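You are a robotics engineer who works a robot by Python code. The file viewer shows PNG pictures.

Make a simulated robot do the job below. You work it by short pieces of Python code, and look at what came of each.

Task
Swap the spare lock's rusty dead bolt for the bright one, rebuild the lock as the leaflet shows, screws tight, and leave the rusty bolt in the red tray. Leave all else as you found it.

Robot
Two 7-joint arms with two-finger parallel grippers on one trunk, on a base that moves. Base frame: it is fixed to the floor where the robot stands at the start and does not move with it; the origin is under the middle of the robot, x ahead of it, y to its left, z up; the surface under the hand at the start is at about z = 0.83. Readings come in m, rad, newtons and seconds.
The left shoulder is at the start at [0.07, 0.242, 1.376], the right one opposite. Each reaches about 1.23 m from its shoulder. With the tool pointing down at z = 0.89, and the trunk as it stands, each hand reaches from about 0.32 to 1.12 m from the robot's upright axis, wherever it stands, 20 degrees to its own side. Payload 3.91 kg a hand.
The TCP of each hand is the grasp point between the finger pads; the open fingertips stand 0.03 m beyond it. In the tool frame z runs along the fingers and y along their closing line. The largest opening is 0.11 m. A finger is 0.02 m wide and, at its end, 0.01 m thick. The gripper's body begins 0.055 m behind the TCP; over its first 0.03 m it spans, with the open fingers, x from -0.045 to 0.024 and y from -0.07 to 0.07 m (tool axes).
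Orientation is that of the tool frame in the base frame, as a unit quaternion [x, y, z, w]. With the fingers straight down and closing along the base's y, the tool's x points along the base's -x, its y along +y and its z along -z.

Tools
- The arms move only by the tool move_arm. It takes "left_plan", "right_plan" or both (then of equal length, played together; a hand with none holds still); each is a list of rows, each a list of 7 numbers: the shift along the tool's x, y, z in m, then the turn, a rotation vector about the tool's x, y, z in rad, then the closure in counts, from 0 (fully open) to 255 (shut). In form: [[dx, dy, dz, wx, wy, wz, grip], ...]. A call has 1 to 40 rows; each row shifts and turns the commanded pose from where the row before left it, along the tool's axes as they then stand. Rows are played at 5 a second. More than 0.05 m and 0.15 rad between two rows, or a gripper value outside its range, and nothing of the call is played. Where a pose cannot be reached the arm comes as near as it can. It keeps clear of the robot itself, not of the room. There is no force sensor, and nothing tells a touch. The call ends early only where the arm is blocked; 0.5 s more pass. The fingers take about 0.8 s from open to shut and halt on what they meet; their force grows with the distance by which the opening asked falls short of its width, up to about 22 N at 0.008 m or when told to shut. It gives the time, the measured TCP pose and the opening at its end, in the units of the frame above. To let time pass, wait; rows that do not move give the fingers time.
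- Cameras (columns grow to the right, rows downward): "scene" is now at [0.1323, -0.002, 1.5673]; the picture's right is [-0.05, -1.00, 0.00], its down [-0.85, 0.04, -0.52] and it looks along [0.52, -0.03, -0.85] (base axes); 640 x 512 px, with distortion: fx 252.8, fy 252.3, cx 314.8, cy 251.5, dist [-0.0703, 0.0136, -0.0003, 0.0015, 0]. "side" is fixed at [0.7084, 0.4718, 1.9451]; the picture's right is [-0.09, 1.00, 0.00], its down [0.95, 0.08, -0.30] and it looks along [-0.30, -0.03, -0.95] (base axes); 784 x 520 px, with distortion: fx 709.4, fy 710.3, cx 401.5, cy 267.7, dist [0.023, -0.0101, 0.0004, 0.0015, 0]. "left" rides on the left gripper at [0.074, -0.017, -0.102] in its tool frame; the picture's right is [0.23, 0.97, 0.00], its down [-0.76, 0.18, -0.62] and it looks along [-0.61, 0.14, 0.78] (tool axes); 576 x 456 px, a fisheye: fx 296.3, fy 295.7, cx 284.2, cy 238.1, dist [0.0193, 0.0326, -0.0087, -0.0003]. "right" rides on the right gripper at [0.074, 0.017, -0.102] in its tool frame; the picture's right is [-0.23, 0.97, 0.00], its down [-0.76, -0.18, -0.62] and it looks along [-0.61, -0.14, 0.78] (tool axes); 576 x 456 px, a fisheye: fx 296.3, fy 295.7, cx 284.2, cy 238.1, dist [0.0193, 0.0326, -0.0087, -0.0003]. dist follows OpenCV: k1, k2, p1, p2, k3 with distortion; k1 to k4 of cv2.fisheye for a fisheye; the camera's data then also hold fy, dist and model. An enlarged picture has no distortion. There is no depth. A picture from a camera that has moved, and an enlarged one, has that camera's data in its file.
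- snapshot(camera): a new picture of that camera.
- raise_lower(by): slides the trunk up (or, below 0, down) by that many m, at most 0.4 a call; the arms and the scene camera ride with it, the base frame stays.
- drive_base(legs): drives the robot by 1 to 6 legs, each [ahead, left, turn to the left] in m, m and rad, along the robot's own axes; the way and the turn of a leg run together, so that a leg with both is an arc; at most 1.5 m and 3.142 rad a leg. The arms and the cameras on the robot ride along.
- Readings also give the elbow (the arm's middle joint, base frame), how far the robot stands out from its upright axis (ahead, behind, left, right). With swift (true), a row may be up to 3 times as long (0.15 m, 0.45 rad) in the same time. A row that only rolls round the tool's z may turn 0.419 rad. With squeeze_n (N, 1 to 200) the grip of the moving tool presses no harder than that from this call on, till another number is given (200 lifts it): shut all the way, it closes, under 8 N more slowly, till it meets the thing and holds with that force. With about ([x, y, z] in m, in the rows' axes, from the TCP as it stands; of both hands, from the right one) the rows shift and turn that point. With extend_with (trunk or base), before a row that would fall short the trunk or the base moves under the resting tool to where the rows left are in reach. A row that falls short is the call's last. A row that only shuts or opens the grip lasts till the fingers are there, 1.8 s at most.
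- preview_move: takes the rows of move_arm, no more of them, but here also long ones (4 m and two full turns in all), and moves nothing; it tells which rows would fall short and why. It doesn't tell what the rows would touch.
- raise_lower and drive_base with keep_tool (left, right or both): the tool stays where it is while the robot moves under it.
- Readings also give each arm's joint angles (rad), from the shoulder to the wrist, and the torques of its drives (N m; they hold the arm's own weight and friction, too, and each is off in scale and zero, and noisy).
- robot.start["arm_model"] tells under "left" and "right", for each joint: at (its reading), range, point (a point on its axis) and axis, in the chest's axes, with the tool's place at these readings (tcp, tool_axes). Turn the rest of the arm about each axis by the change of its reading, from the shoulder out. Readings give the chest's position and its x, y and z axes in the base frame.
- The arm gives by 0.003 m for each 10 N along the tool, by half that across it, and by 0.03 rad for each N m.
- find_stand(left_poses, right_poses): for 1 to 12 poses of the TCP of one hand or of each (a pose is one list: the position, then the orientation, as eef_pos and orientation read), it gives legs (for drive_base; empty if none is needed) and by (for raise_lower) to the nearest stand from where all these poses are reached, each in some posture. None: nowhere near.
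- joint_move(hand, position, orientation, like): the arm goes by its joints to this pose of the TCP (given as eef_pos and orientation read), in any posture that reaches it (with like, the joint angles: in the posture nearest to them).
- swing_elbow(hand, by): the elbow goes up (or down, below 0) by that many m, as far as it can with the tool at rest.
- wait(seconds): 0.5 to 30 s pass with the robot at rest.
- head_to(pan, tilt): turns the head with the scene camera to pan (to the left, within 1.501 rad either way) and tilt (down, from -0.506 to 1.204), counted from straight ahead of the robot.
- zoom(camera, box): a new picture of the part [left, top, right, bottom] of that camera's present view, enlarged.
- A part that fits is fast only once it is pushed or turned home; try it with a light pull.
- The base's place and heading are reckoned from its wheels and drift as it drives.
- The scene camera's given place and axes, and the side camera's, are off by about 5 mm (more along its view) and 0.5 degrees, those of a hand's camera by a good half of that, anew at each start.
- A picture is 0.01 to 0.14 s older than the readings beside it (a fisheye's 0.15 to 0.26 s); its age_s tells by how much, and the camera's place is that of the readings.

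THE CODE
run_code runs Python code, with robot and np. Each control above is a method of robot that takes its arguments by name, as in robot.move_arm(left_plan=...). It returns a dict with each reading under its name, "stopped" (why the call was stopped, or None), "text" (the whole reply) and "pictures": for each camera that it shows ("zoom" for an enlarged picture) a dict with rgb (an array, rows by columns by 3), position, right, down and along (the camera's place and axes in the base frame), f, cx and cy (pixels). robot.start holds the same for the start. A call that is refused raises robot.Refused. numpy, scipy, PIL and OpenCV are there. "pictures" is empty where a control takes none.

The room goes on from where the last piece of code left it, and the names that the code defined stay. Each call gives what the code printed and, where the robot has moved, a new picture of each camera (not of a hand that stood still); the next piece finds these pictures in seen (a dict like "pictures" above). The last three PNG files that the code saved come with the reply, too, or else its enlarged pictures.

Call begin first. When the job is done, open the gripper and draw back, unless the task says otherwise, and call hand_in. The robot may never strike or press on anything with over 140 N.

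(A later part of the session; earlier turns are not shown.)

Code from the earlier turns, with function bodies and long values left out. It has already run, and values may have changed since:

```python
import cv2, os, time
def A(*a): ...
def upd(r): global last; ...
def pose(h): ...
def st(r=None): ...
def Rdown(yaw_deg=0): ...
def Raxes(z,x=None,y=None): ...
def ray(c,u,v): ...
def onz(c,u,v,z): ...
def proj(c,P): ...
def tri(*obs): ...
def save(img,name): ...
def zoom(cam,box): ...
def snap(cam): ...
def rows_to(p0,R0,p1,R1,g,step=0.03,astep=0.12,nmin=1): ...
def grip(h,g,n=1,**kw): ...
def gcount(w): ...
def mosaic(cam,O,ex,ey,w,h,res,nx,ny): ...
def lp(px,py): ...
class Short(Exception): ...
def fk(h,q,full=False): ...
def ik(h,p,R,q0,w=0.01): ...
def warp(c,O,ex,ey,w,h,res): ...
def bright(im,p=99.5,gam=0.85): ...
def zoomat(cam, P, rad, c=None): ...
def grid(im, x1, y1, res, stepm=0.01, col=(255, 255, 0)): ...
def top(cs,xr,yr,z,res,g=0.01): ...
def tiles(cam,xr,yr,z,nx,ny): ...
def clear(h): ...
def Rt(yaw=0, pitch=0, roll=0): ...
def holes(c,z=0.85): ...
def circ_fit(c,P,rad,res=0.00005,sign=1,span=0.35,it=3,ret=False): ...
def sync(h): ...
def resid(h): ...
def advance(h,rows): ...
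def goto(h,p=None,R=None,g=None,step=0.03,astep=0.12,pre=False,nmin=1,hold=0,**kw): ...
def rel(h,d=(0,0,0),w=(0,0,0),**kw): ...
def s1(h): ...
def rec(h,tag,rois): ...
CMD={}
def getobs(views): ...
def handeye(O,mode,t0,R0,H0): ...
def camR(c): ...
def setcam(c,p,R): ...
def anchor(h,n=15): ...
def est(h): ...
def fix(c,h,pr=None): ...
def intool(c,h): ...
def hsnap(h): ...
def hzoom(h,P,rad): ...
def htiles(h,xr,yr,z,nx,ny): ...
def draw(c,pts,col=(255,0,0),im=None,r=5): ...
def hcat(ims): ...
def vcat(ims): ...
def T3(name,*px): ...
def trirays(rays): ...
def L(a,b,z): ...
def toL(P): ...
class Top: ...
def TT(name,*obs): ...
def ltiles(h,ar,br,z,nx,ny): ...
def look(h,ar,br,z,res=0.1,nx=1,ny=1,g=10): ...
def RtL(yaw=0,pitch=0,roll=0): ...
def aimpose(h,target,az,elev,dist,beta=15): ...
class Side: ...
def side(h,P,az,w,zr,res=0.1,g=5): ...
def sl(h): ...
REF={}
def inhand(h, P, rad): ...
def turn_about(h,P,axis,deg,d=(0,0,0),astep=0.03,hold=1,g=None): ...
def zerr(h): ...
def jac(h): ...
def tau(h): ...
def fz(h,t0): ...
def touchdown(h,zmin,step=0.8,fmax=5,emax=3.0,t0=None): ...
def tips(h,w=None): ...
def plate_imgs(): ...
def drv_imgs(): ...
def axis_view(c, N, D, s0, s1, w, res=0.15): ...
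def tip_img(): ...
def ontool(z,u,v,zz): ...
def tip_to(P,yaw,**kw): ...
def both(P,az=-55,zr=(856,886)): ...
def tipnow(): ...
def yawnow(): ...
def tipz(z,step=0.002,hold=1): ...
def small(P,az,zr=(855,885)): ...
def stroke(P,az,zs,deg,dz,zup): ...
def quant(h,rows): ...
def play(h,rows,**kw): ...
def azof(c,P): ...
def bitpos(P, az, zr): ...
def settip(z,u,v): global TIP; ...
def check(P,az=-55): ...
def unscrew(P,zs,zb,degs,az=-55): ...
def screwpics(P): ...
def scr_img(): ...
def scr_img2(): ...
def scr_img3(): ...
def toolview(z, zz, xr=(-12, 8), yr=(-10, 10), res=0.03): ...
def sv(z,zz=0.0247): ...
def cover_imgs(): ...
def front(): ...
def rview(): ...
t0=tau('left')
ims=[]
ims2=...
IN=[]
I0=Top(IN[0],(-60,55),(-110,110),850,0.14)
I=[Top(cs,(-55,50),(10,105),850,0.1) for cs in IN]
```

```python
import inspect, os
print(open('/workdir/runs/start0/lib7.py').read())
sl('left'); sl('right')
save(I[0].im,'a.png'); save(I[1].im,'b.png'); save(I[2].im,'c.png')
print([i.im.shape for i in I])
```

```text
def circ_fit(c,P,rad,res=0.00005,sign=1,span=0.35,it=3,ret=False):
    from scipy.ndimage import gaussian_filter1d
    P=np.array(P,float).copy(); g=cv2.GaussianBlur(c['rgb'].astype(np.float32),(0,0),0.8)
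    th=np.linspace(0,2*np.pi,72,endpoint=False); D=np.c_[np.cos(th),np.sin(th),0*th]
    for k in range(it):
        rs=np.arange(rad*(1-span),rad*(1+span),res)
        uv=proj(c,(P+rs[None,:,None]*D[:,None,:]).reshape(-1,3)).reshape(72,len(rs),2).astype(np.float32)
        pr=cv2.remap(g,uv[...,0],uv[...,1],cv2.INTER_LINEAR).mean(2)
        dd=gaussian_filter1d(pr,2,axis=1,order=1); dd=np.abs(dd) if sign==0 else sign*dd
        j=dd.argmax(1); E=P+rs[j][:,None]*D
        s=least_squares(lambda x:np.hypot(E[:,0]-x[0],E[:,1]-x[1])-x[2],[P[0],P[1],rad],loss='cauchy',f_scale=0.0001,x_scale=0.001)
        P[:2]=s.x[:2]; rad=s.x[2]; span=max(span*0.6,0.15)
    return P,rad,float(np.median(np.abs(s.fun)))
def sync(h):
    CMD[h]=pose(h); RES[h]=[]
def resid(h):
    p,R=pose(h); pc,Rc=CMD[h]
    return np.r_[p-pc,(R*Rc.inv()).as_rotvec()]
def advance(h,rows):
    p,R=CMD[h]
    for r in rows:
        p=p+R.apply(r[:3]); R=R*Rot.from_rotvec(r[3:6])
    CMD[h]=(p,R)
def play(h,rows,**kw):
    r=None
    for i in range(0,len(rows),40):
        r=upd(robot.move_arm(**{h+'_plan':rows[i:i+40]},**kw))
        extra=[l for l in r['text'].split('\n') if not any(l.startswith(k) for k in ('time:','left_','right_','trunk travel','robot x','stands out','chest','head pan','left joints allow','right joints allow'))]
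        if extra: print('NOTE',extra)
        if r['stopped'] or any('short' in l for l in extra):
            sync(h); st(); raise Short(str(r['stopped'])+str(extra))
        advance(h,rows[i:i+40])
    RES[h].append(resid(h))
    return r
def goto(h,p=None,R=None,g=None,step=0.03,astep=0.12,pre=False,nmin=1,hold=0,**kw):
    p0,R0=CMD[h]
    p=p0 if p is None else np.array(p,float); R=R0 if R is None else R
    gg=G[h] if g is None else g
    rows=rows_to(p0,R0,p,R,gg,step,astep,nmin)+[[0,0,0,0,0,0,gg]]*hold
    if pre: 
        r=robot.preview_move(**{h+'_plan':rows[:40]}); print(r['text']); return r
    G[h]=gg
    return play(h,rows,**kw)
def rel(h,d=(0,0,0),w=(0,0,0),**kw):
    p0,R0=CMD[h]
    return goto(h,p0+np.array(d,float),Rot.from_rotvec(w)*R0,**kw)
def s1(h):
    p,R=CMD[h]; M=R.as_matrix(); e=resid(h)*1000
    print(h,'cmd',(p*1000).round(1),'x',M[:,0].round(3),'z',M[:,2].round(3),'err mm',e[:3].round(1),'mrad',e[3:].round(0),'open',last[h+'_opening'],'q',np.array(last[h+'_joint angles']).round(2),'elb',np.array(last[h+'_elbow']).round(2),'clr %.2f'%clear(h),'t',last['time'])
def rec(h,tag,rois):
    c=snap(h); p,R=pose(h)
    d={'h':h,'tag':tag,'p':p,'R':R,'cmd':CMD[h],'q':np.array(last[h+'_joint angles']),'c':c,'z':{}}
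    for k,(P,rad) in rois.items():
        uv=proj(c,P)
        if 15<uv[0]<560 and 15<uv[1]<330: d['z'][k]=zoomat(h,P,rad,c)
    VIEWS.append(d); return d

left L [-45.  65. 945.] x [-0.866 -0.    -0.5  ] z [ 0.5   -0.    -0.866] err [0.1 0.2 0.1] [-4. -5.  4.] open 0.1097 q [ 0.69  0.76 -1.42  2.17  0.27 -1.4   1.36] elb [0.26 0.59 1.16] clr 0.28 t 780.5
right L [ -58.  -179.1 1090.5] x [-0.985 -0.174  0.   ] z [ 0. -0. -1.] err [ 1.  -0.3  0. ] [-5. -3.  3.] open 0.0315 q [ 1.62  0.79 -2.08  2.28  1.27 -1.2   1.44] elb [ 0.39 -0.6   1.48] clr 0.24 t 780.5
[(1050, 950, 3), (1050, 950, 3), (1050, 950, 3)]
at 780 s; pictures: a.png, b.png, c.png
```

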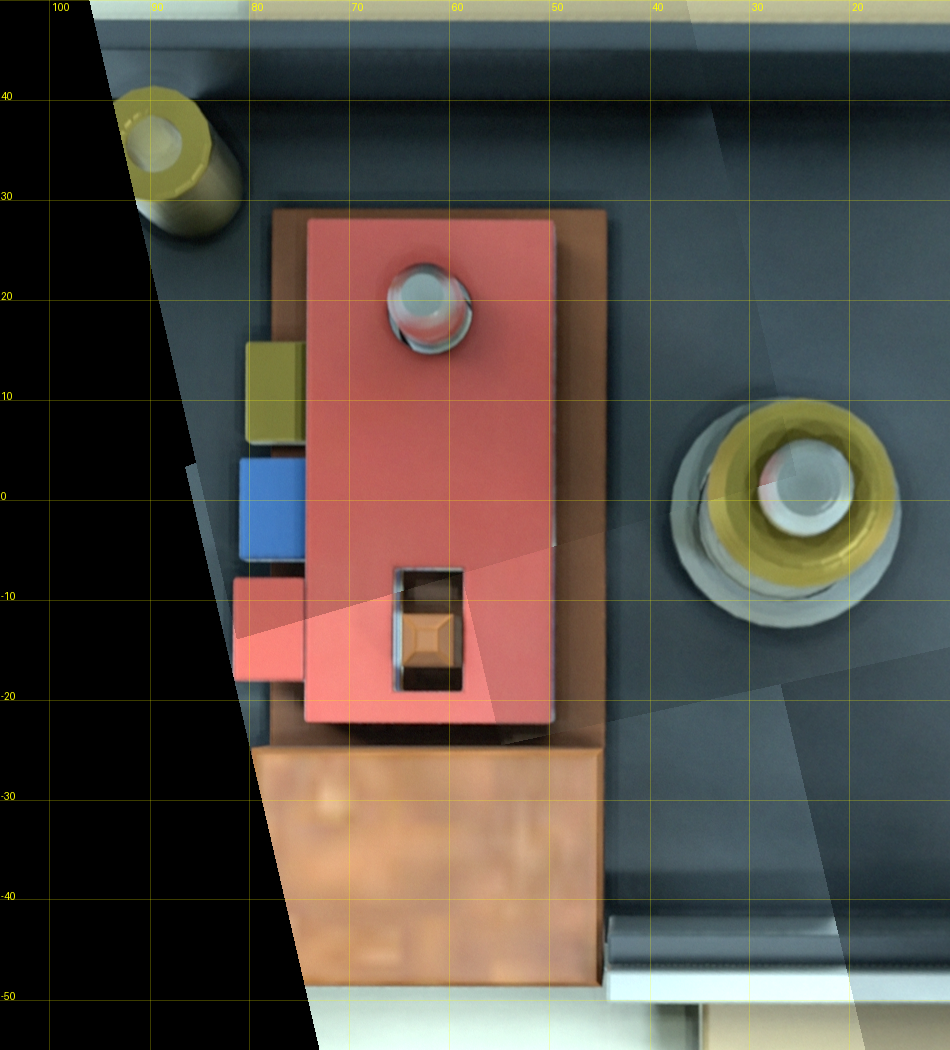

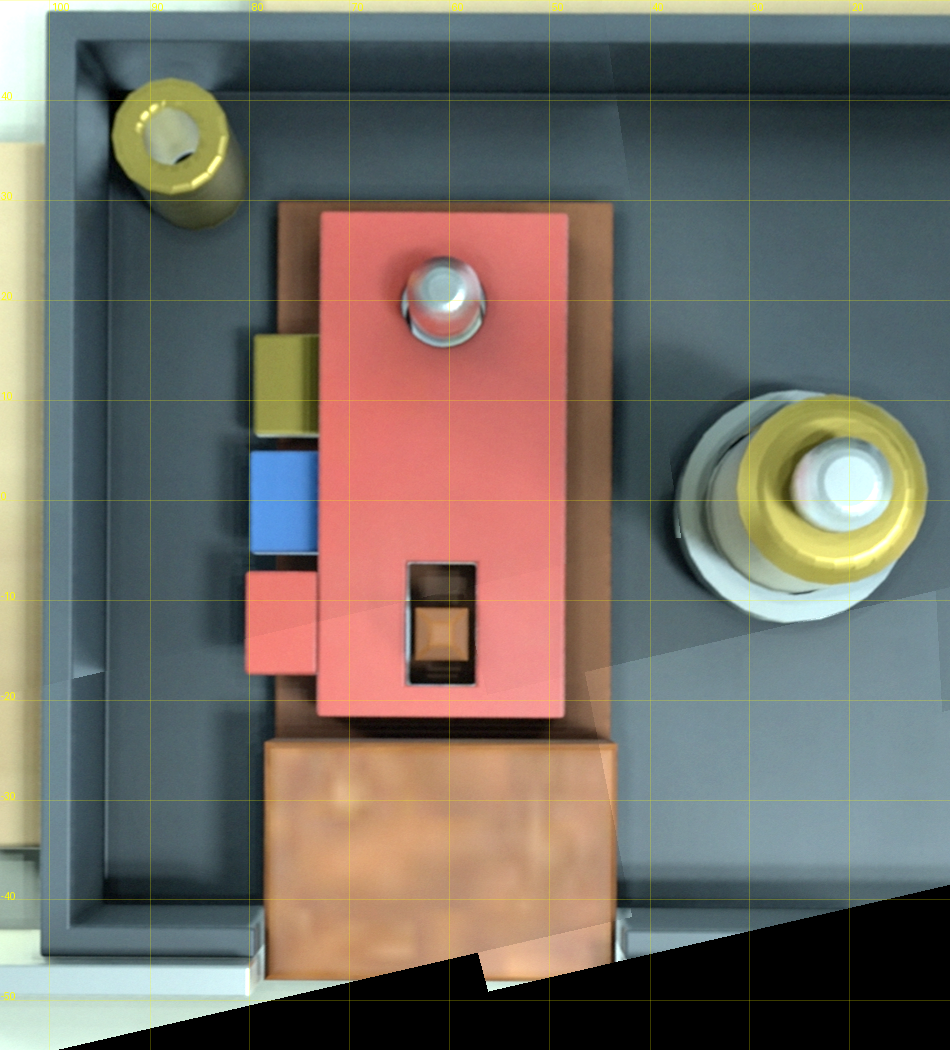

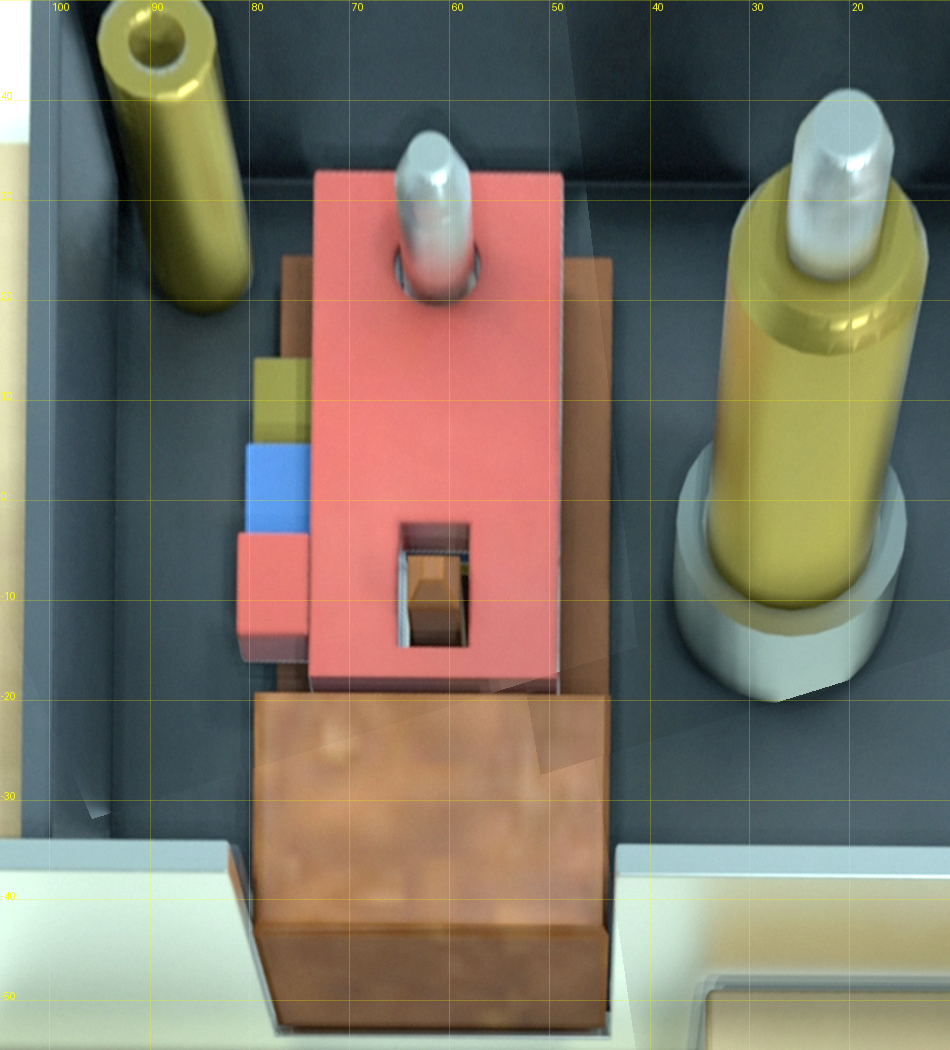

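```python
pts={'red RL':[(307,219),(321,211),(314,170)],'red RR':[(555,220),(568,213),(563,173)],'red FL':[(304,722),(317,715),(309,676)],'red FR':[(554,723),(565,717),(560,678)],
'rtab R':[(233,577),(246,572),(238,533)],'rtab F':[(233,680),(246,673),(237,633)],'btab R':[(239,458),(250,451),(247,444)],'ytab R':[(246,342),(255,335),(254,358)],
'tail L':[(273,209),(279,201),(282,255)],'tail R':[(607,210),(612,203),(612,258)],'head RR':[(603,747),(617,742),(610,695)],
'pin top':[(422,292),(444,287),(431,152)],'stump top':[(428,640),(442,634),(430,570)],'win RL':[(394,567),(406,562),(400,521)],'win FR':[(463,691),(477,686),(470,646)],
'post':[(155,143),(172,136),(157,41)],'peg':[(808,485),(850,483),(847,122)]}
PT={}
for k,v in pts.items(): PT[k]=TT(k,*[(I[i],*v[i]) for i in range(3)])
TT('floor rear-left',(I[1],109,93),(I[2],116,180))
print([toL(i.cs[0]['position']).round(1) for i in I])
```

```text
red RL lock [ 27.6  73.  854.3] base [558.8  98.5 854.3] res [0.7 0.6 0.2]
red RR lock [ 27.4  48.8 854.2] base [556.8  74.3 854.2] res [0.6 0.5 0.1]
red FL lock [-21.8  73.4 854.5] base [509.7 102.8 854.5] res [0.6 0.6 0.1]
red FR lock [-21.9  49.  854.4] base [507.6  78.5 854.4] res [0.5 0.5 0.1]
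rtab R lock [ -7.6  80.4 854.2] base [524.3 108.6 854.2] res [0.6 0.5 0.1]
rtab F lock [-17.6  80.3 854.5] base [514.4 109.4 854.5] res [0.6 0.6 0.1]
btab R lock [  4.4  80.3 851.2] base [536.3 107.6 851.2] res [0.7 0.5 0.2]
ytab R lock [ 16.4  80.1 848.2] base [548.3 106.5 848.2] res [0.7 0.6 0.2]
tail L lock [ 30.5  77.9 845.2] base [562.2 103.1 845.2] res [0.7 0.6 0.2]
tail R lock [ 30.4  43.8 845. ] base [559.3  69.2 845. ] res [0.6 0.5 0.2]
head RR lock [-24.3  44.1 855.2] base [504.8  73.8 855.2] res [0.5 0.5 0.1]
pin top lock [ 18.8  60.9 862.3] base [549.1  87.1 862.3] res [0.7 0.5 0.2]
stump top lock [-13.8  61.2 856.7] base [516.6  90.  856.7] res [0.4 0.6 0.2]
win RL lock [ -6.7  64.6 854.4] base [524.   92.8 854.4] res [0.5 0.4 0.1]
win FR lock [-18.8  57.8 854.4] base [511.4  87.  854.4] res [0.6 0.5 0.1]
post lock [ 33.8  86.9 858.8] base [566.2 111.8 858.8] res [0.6 0.5 0.1]
peg lock [ -0.9  25.9 879.3] base [526.6  53.8 879.3] res [0.6 0.5 0.1]
floor rear-left lock [ 43.   95.8 841.4] base [576.1 120.  841.4] res [0.2 0.2]
[array([ -17.2,   40.9, 1064.1]), array([ -15.7,   57.9, 1054.6]), array([-156.2,   47.9,  996.1])]
at 780 s; pictures: none, as the robot has not moved
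```

```python
goto('left',L(12,61.2,945),RtL(0),g=gcount(0.029),hold=2)
sl('left')
z=inhand('left',A(0.01,0,0.01),0.045)
im,m=warp(z,A(0.010,-0.045,-0.02),A(0,1,0),A(0,0,1),0.09,0.06,0.0001)
im=grid(bright(im),0.02,0.045,0.0001,0.005)
save(im,'a.png'); save(bright(z['rgb']),'b.png')
p,R=CMD['left']
c=zoomat('scene',p,0.08); save(bright(c['rgb']),'c.png')
```

```text
left L [ 12.   61.2 945. ] x [-1. -0. -0.] z [ 0. -0. -1.] err [-0.3  1.1  0.3] [ 0. -4.  4.] open 0.0293 q [ 0.82  0.66 -1.33  1.93  0.93 -1.54  1.13] elb [0.32 0.55 1.17] clr 0.21 t 782.1
at 782 s; pictures: scene, left, side, a.png, b.png, c.png
```

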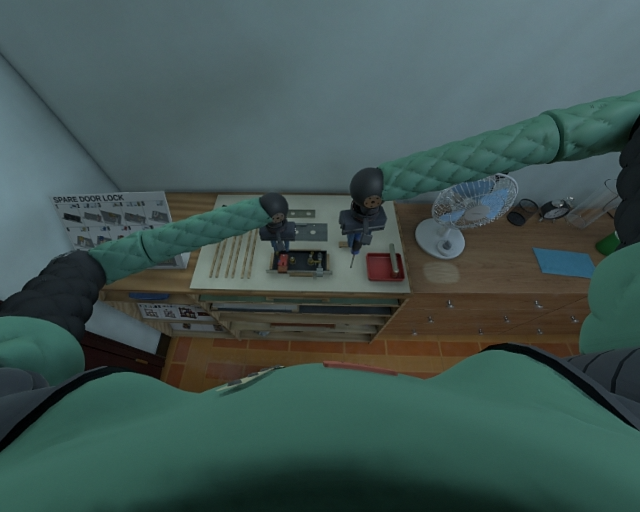

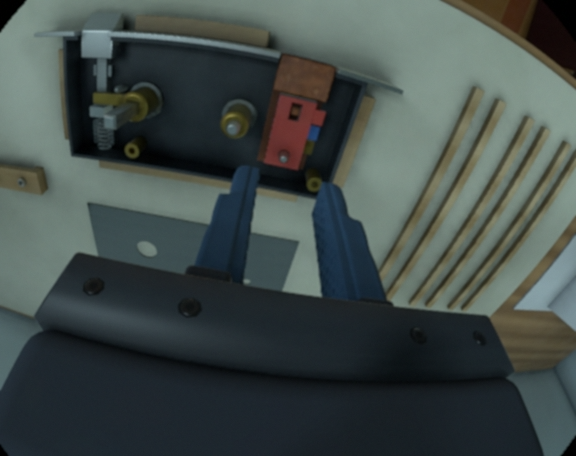

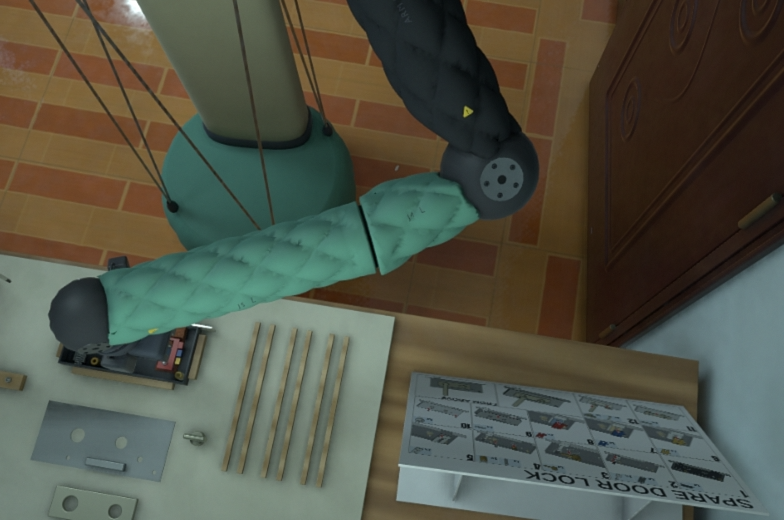

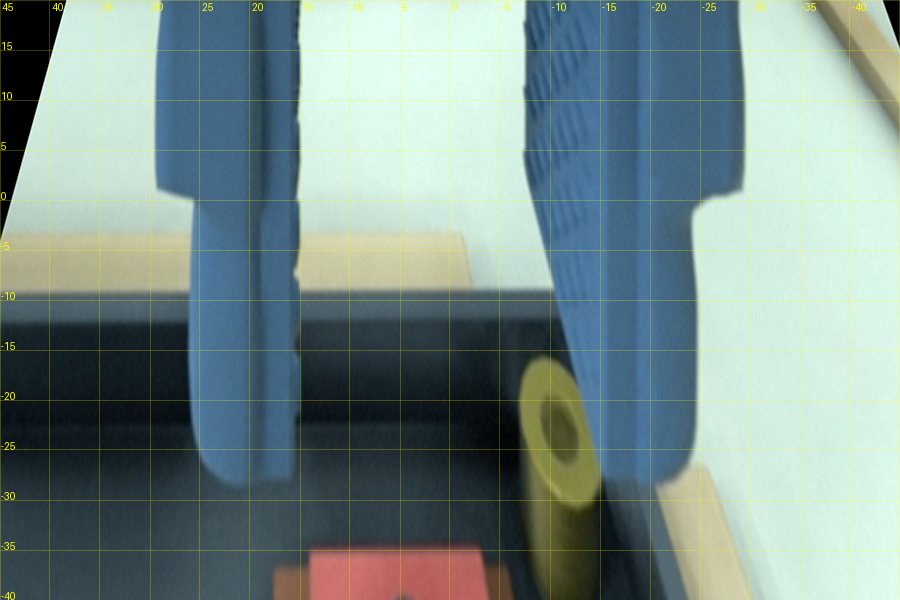

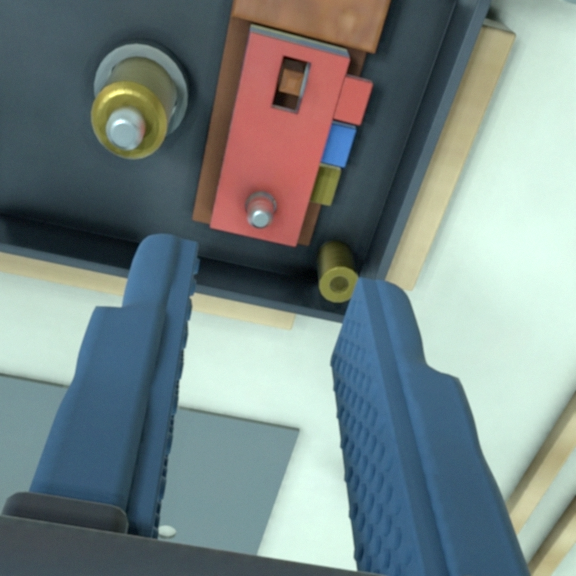

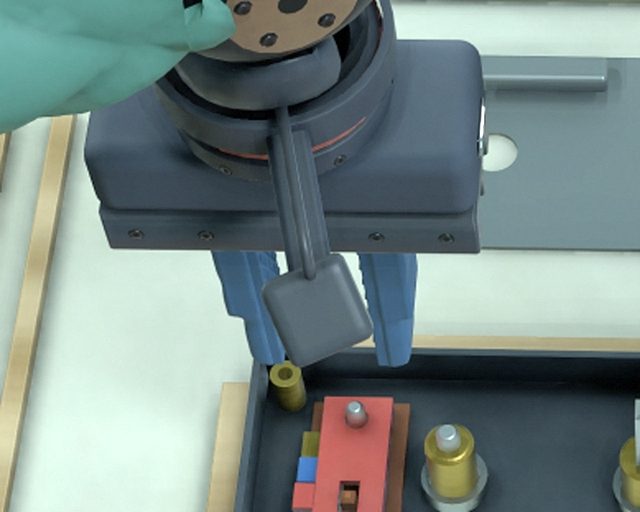

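```python
T=look('left',(-80,150),(100,260),838,0.25,2,1); save(T.im,'a.png')
goto('left',L(6,61.1,915),RtL(0),g=gcount(0.0285),hold=1)
goto('left',L(6,61.1,895),step=0.01,hold=2)
sl('left')
def lev_view(zz,xr=(-30,45),yr=(-28,28),res=0.08):
    z=inhand('left',A(0.005,0,zz),0.04)
    im,m=warp(z,A(xr[1]/1000,yr[0]/1000,zz),A(0,1,0),A(-1,0,0),(yr[1]-yr[0])/1000,(xr[1]-xr[0])/1000,res/1000)
    return z,grid(bright(im),xr[1]/1000,-yr[0]/1000,res/1000,0.005)
z,im=lev_view((895-854.3)/1000); save(im,'b.png'); save(bright(z['rgb']),'c.png')
```

```text
left L [  6.   61.1 895. ] x [-1. -0. -0.] z [ 0. -0. -1.] err [-0.1  0.1  0.8] [ 4. -2.  4.] open 0.0287 q [ 0.78  0.64 -1.36  1.87  0.88 -1.48  1.11] elb [0.32 0.54 1.16] clr 0.21 t 784.2
at 784 s; pictures: scene, left, side, a.png, b.png, c.png
```

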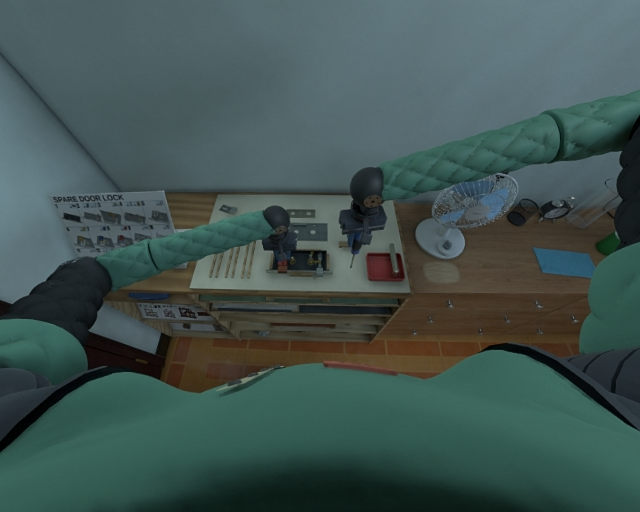

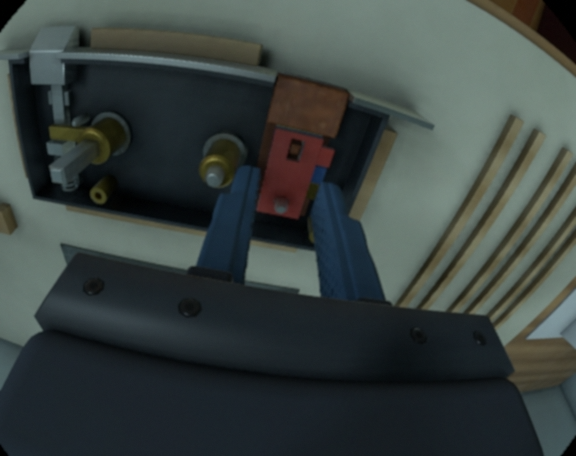

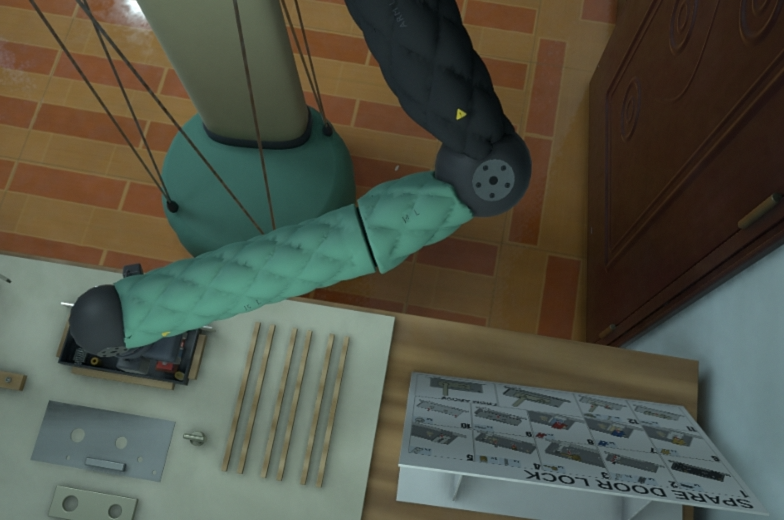

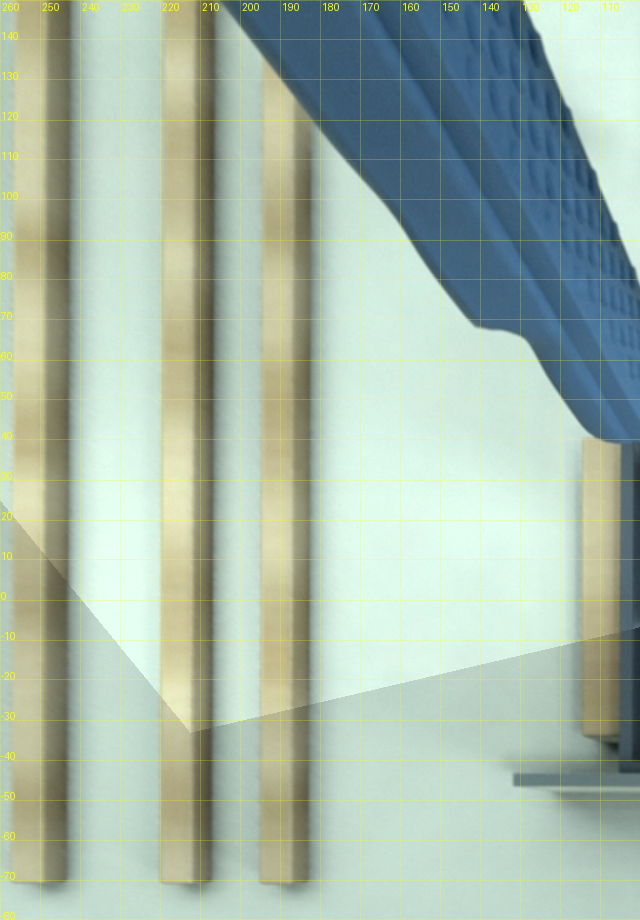

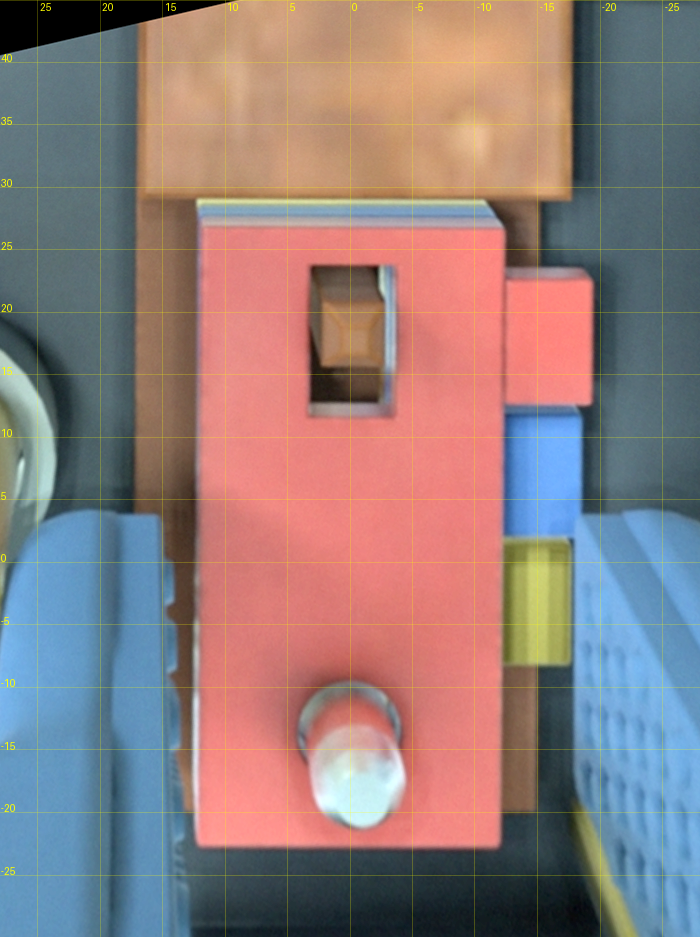

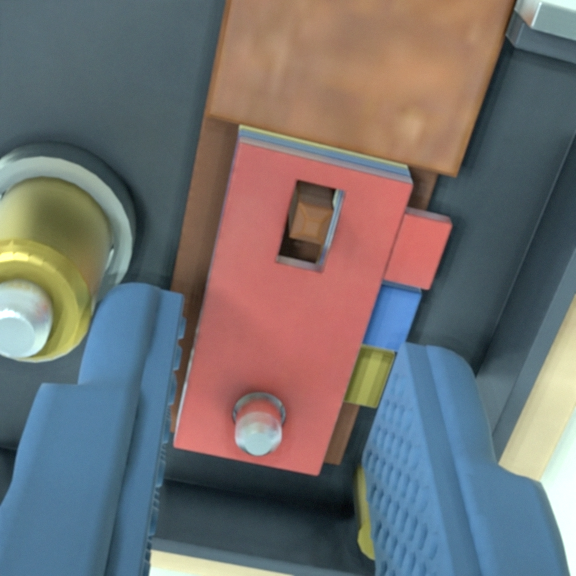

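```python
goto('left',L(6,61.1,884.5),step=0.004,hold=1); t0=tau('left')
touchdown('left',881.7,step=0.9,fmax=4,t0=t0)
sl('left')
z,im0=lev_view((toL(CMD['left'][0])[2]-854.3)/1000)
grip('left',255,2,squeeze_n=10)
z,im=lev_view((toL(CMD['left'][0])[2]-854.3)/1000); save(hcat([im0,im]),'b.png')
def edge_view():
    return hcat([bright(inhand('left',A(0.008,s*0.012,0.028),0.01)['rgb']) for s in (-1,1)])
save(edge_view(),'c.png')
```

```text
z,err,F [(883.6, -0.4, -0.3), (882.7, -1.2, 1.6), (881.8, -0.6, 1.6)]
left L [  6.   61.1 881.8] x [-1. -0. -0.] z [ 0. -0. -1.] err [-0.4  0.5 -0.6] [ 4. -2.  4.] open 0.0287 q [ 0.77  0.64 -1.36  1.85  0.87 -1.46  1.11] elb [0.32 0.54 1.15] clr 0.21 t 786.8
opening 0.0239
at 788 s; pictures: scene, left, side, b.png, c.png
```

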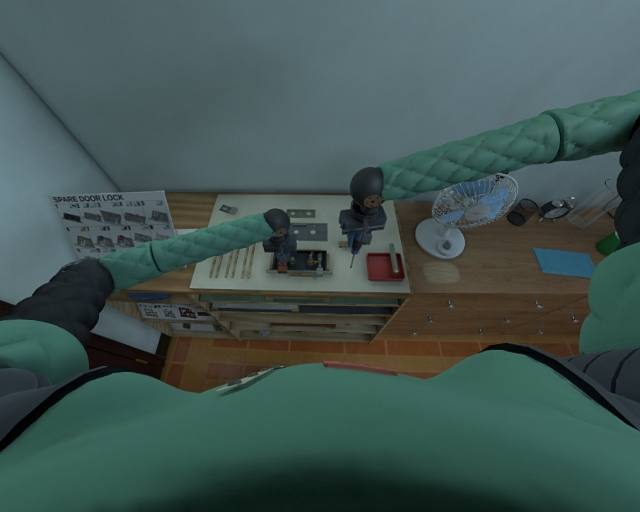

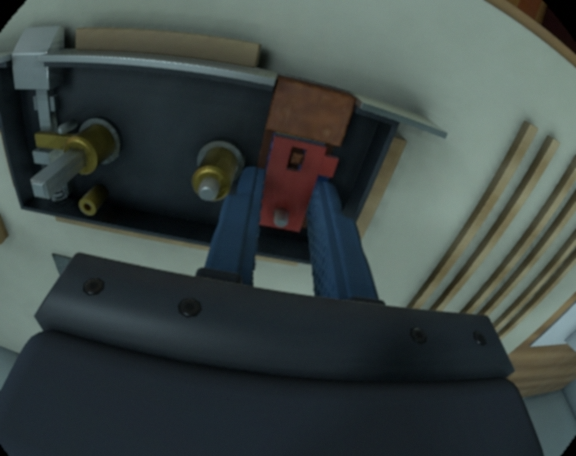

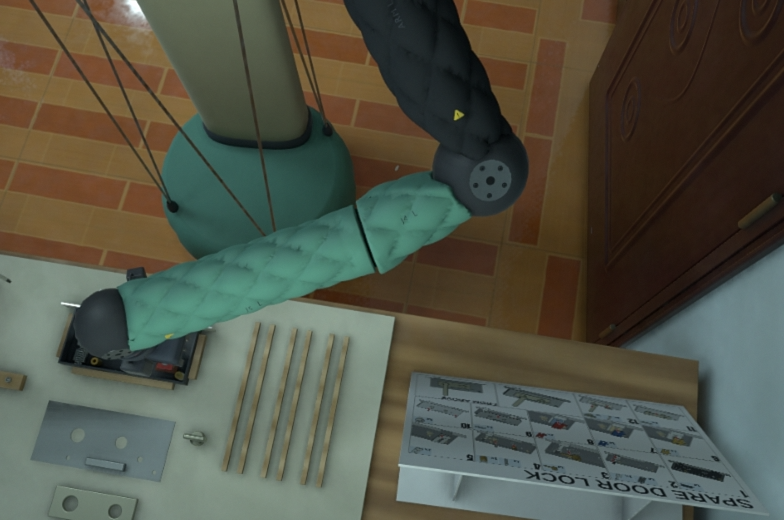

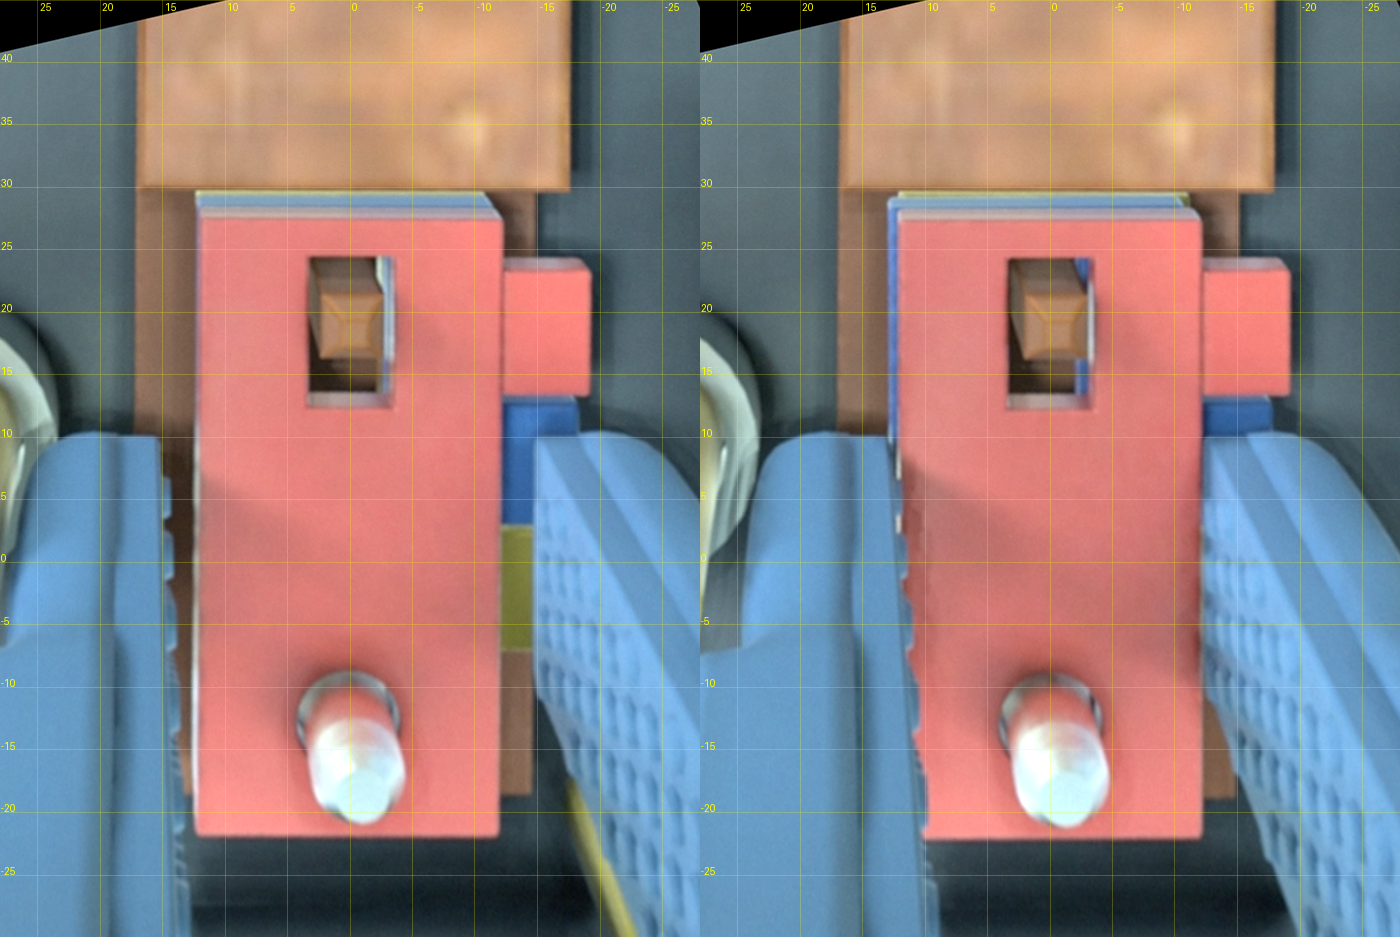

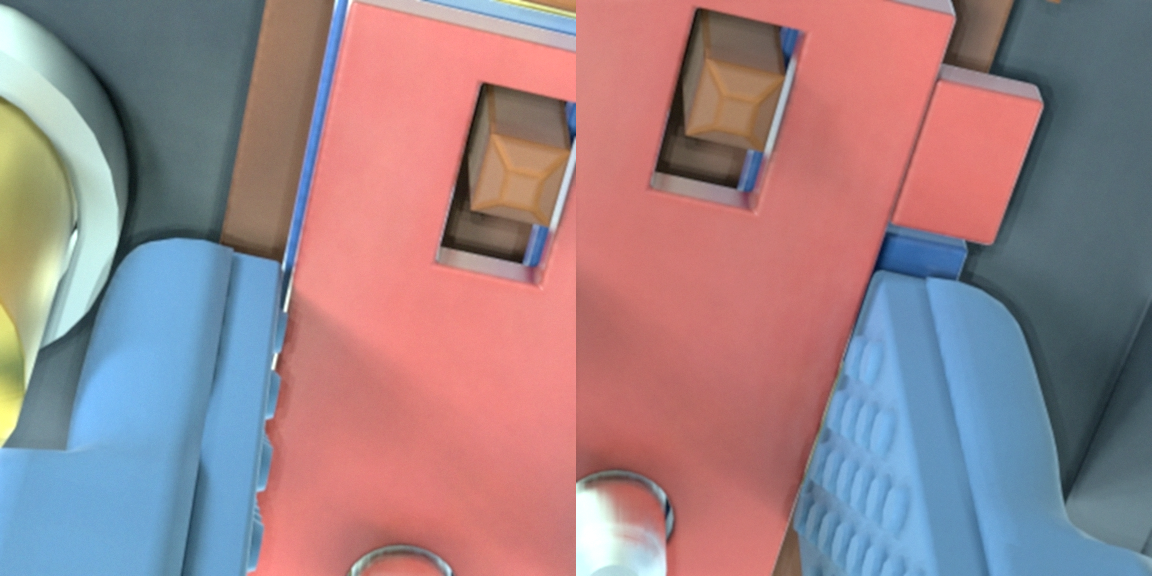

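```python
REF['red_pose']=CMD['left']; REF['red']=z
ZZ={'red':(881.8-854.3)/1000}
ims=[]
for zc in (885,890,897):
    goto('left',L(6,61.1,zc),step=0.002,hold=1)
    z,im=lev_view(ZZ['red'],res=0.1); ims.append(im); REF['red_%d'%zc]=z
    sl('left')
save(hcat(ims),'b.png')
```

```text
left L [  6.   61.1 885. ] x [-1. -0. -0.] z [ 0. -0. -1.] err [1.1 1.5 0.2] [4. 0. 4.] open 0.0239 q [ 0.77  0.64 -1.36  1.85  0.88 -1.47  1.11] elb [0.31 0.54 1.15] clr 0.21 t 788.5
left L [  6.   61.1 890. ] x [-1. -0. -0.] z [ 0. -0. -1.] err [ 0.1  0.6 -0.5] [4. 0. 4.] open 0.0239 q [ 0.78  0.64 -1.36  1.86  0.88 -1.48  1.11] elb [0.32 0.54 1.16] clr 0.21 t 789.7
left L [  6.   61.1 897. ] x [-1. -0. -0.] z [ 0. -0. -1.] err [ 0.7  0.5 -0.7] [4. 0. 4.] open 0.0239 q [ 0.78  0.64 -1.35  1.87  0.89 -1.49  1.11] elb [0.32 0.54 1.16] clr 0.21 t 790.7
at 791 s; pictures: scene, left, side, b.png
```

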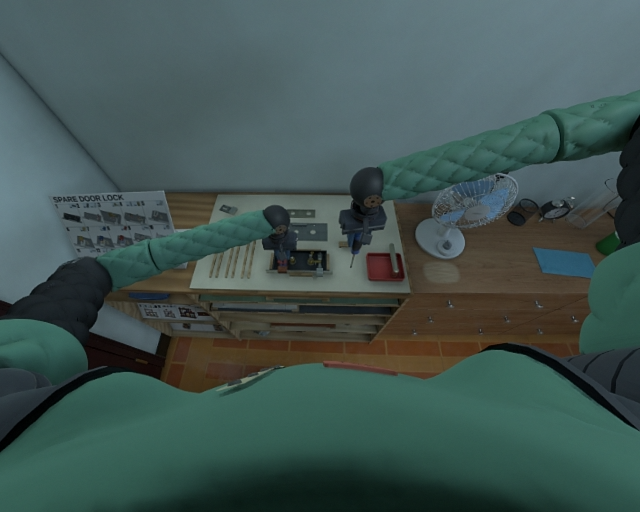

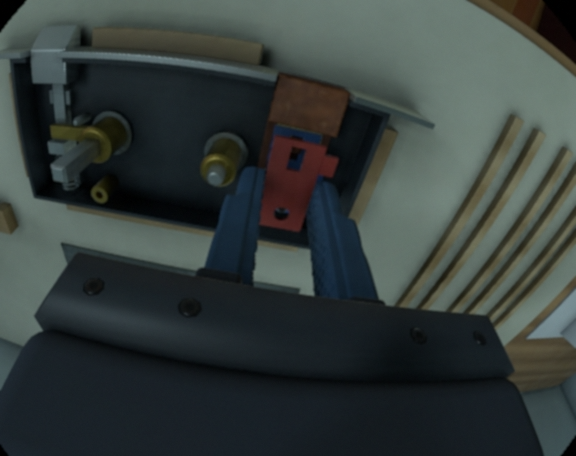

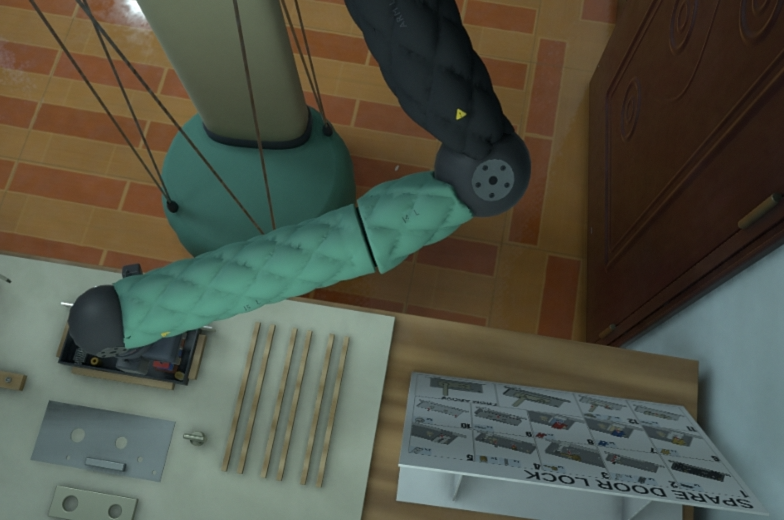

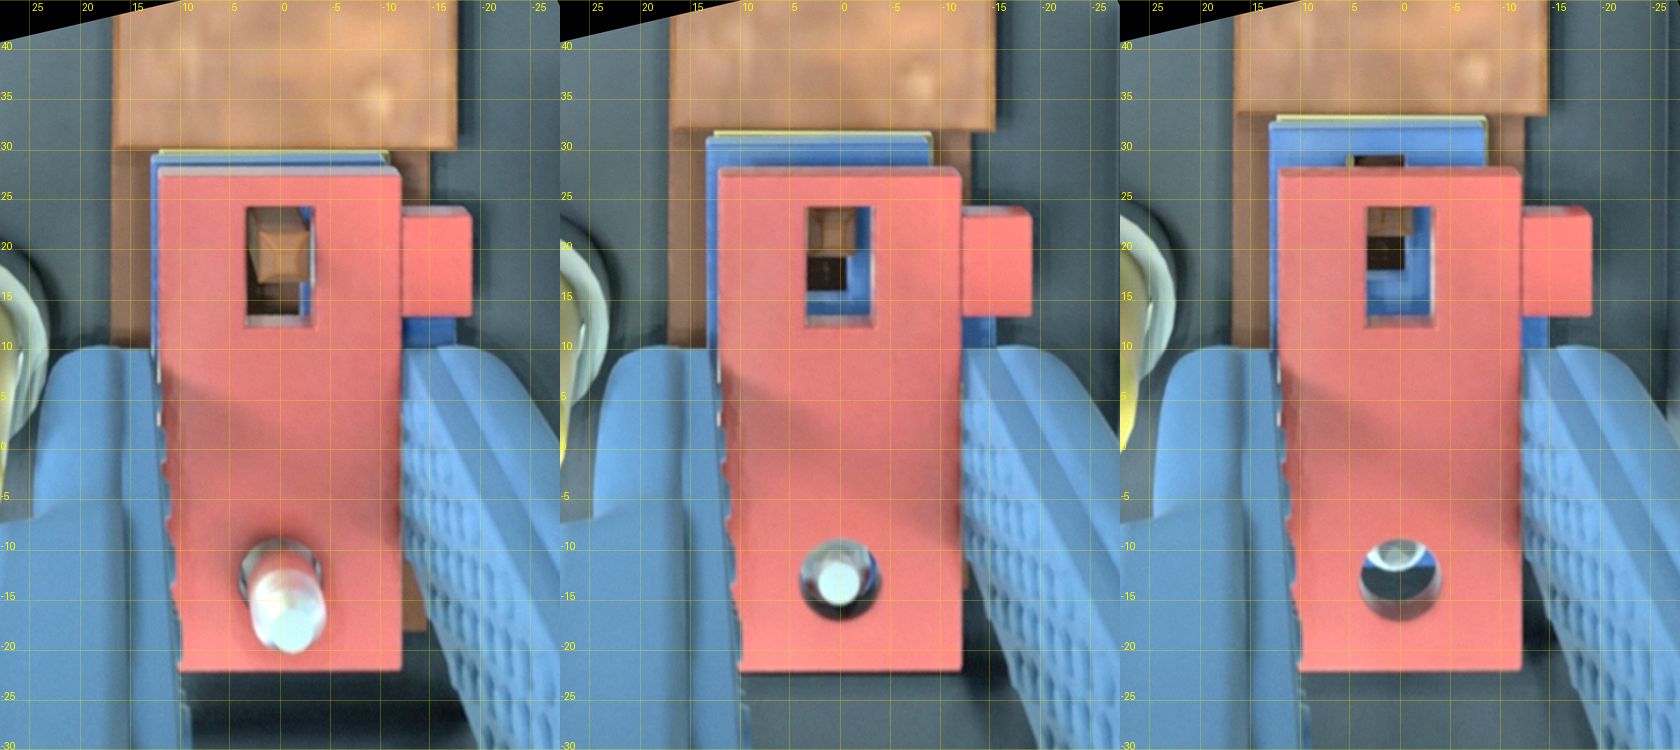

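```python
goto('left',L(6,61.1,925),step=0.01)
goto('left',L(215,185,925),step=0.02)
goto('left',L(215,185,885),step=0.01,hold=2)
sl('left')
z,im=lev_view(ZZ['red'],res=0.1); save(im,'b.png')
```

```text
left L [215. 185. 885.] x [-1. -0. -0.] z [ 0. -0. -1.] err [-1.6  1.5  0.9] [ 5. -6.  2.] open 0.0239 q [ 0.92  0.58 -1.28  1.38  1.04 -1.37  0.69] elb [0.37 0.51 1.2 ] clr 0.09 t 796.3
at 796 s; pictures: scene, left, side, b.png
```

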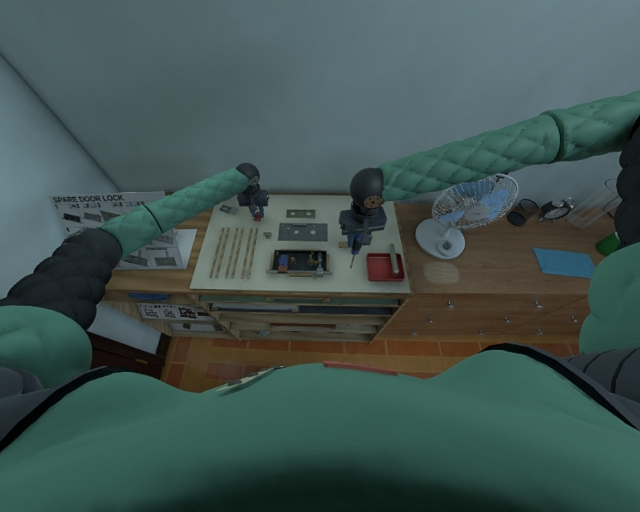

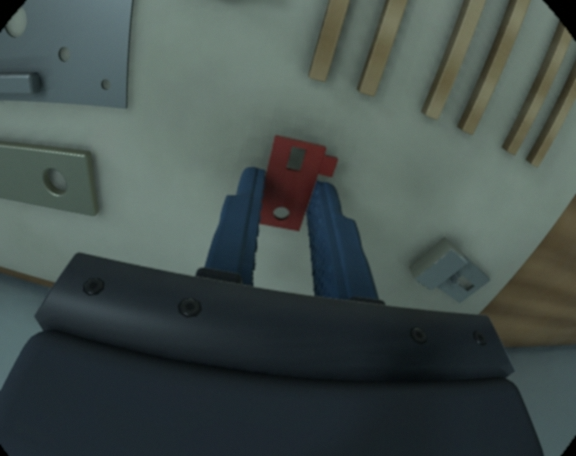

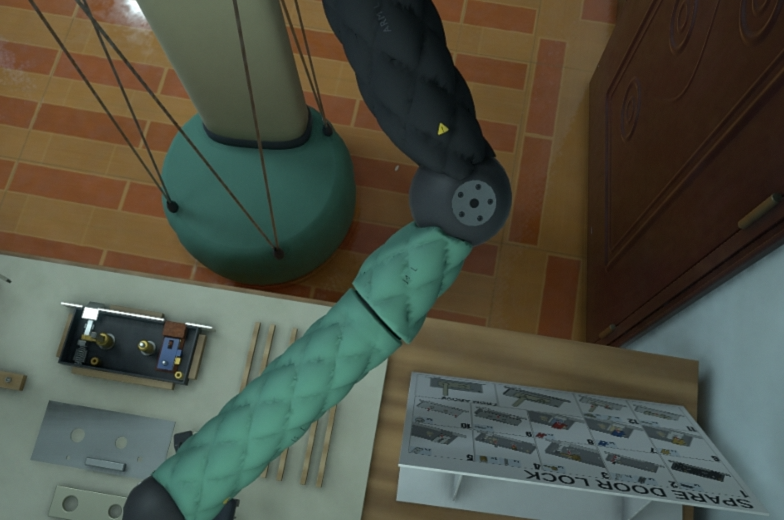

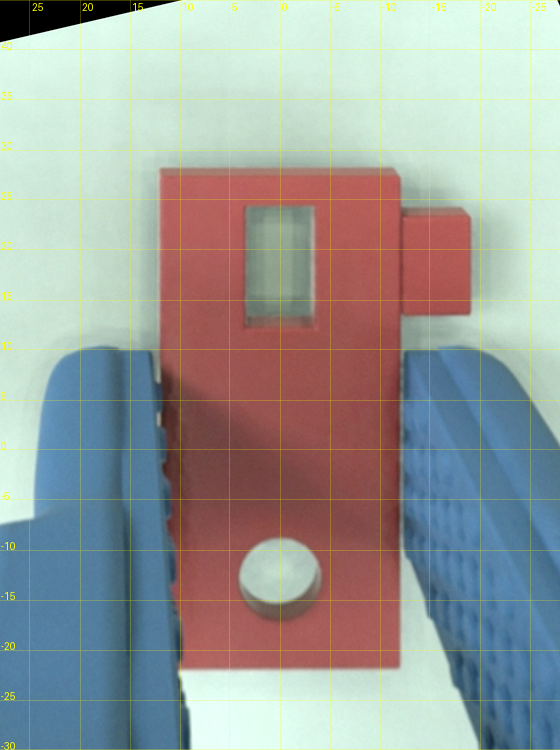

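```python
goto('left',L(215,185,872),step=0.004,hold=2); t0=tau('left')
touchdown('left',867.2,step=0.8,fmax=3.5,t0=t0)
sl('left')
z,im0=lev_view(ZZ['red'],res=0.1); save(im0,'b.png')
```

```text
z,err,F [(871.2, 1.5, 1.2), (870.4, -0.0, 1.8), (869.6, 0.7, 0.5), (868.8, 0.7, -0.2), (868.0, 1.0, 1.0), (867.2, 1.8, 4.3)]
left L [215.  185.  867.2] x [-1. -0. -0.] z [ 0. -0. -1.] err [ 0.3 -0.4  1.8] [ 5. -6.  4.] open 0.0239 q [ 0.9   0.57 -1.28  1.35  1.04 -1.35  0.68] elb [0.37 0.5  1.19] clr 0.09 t 801.1
at 801 s; pictures: scene, left, side, b.png
```

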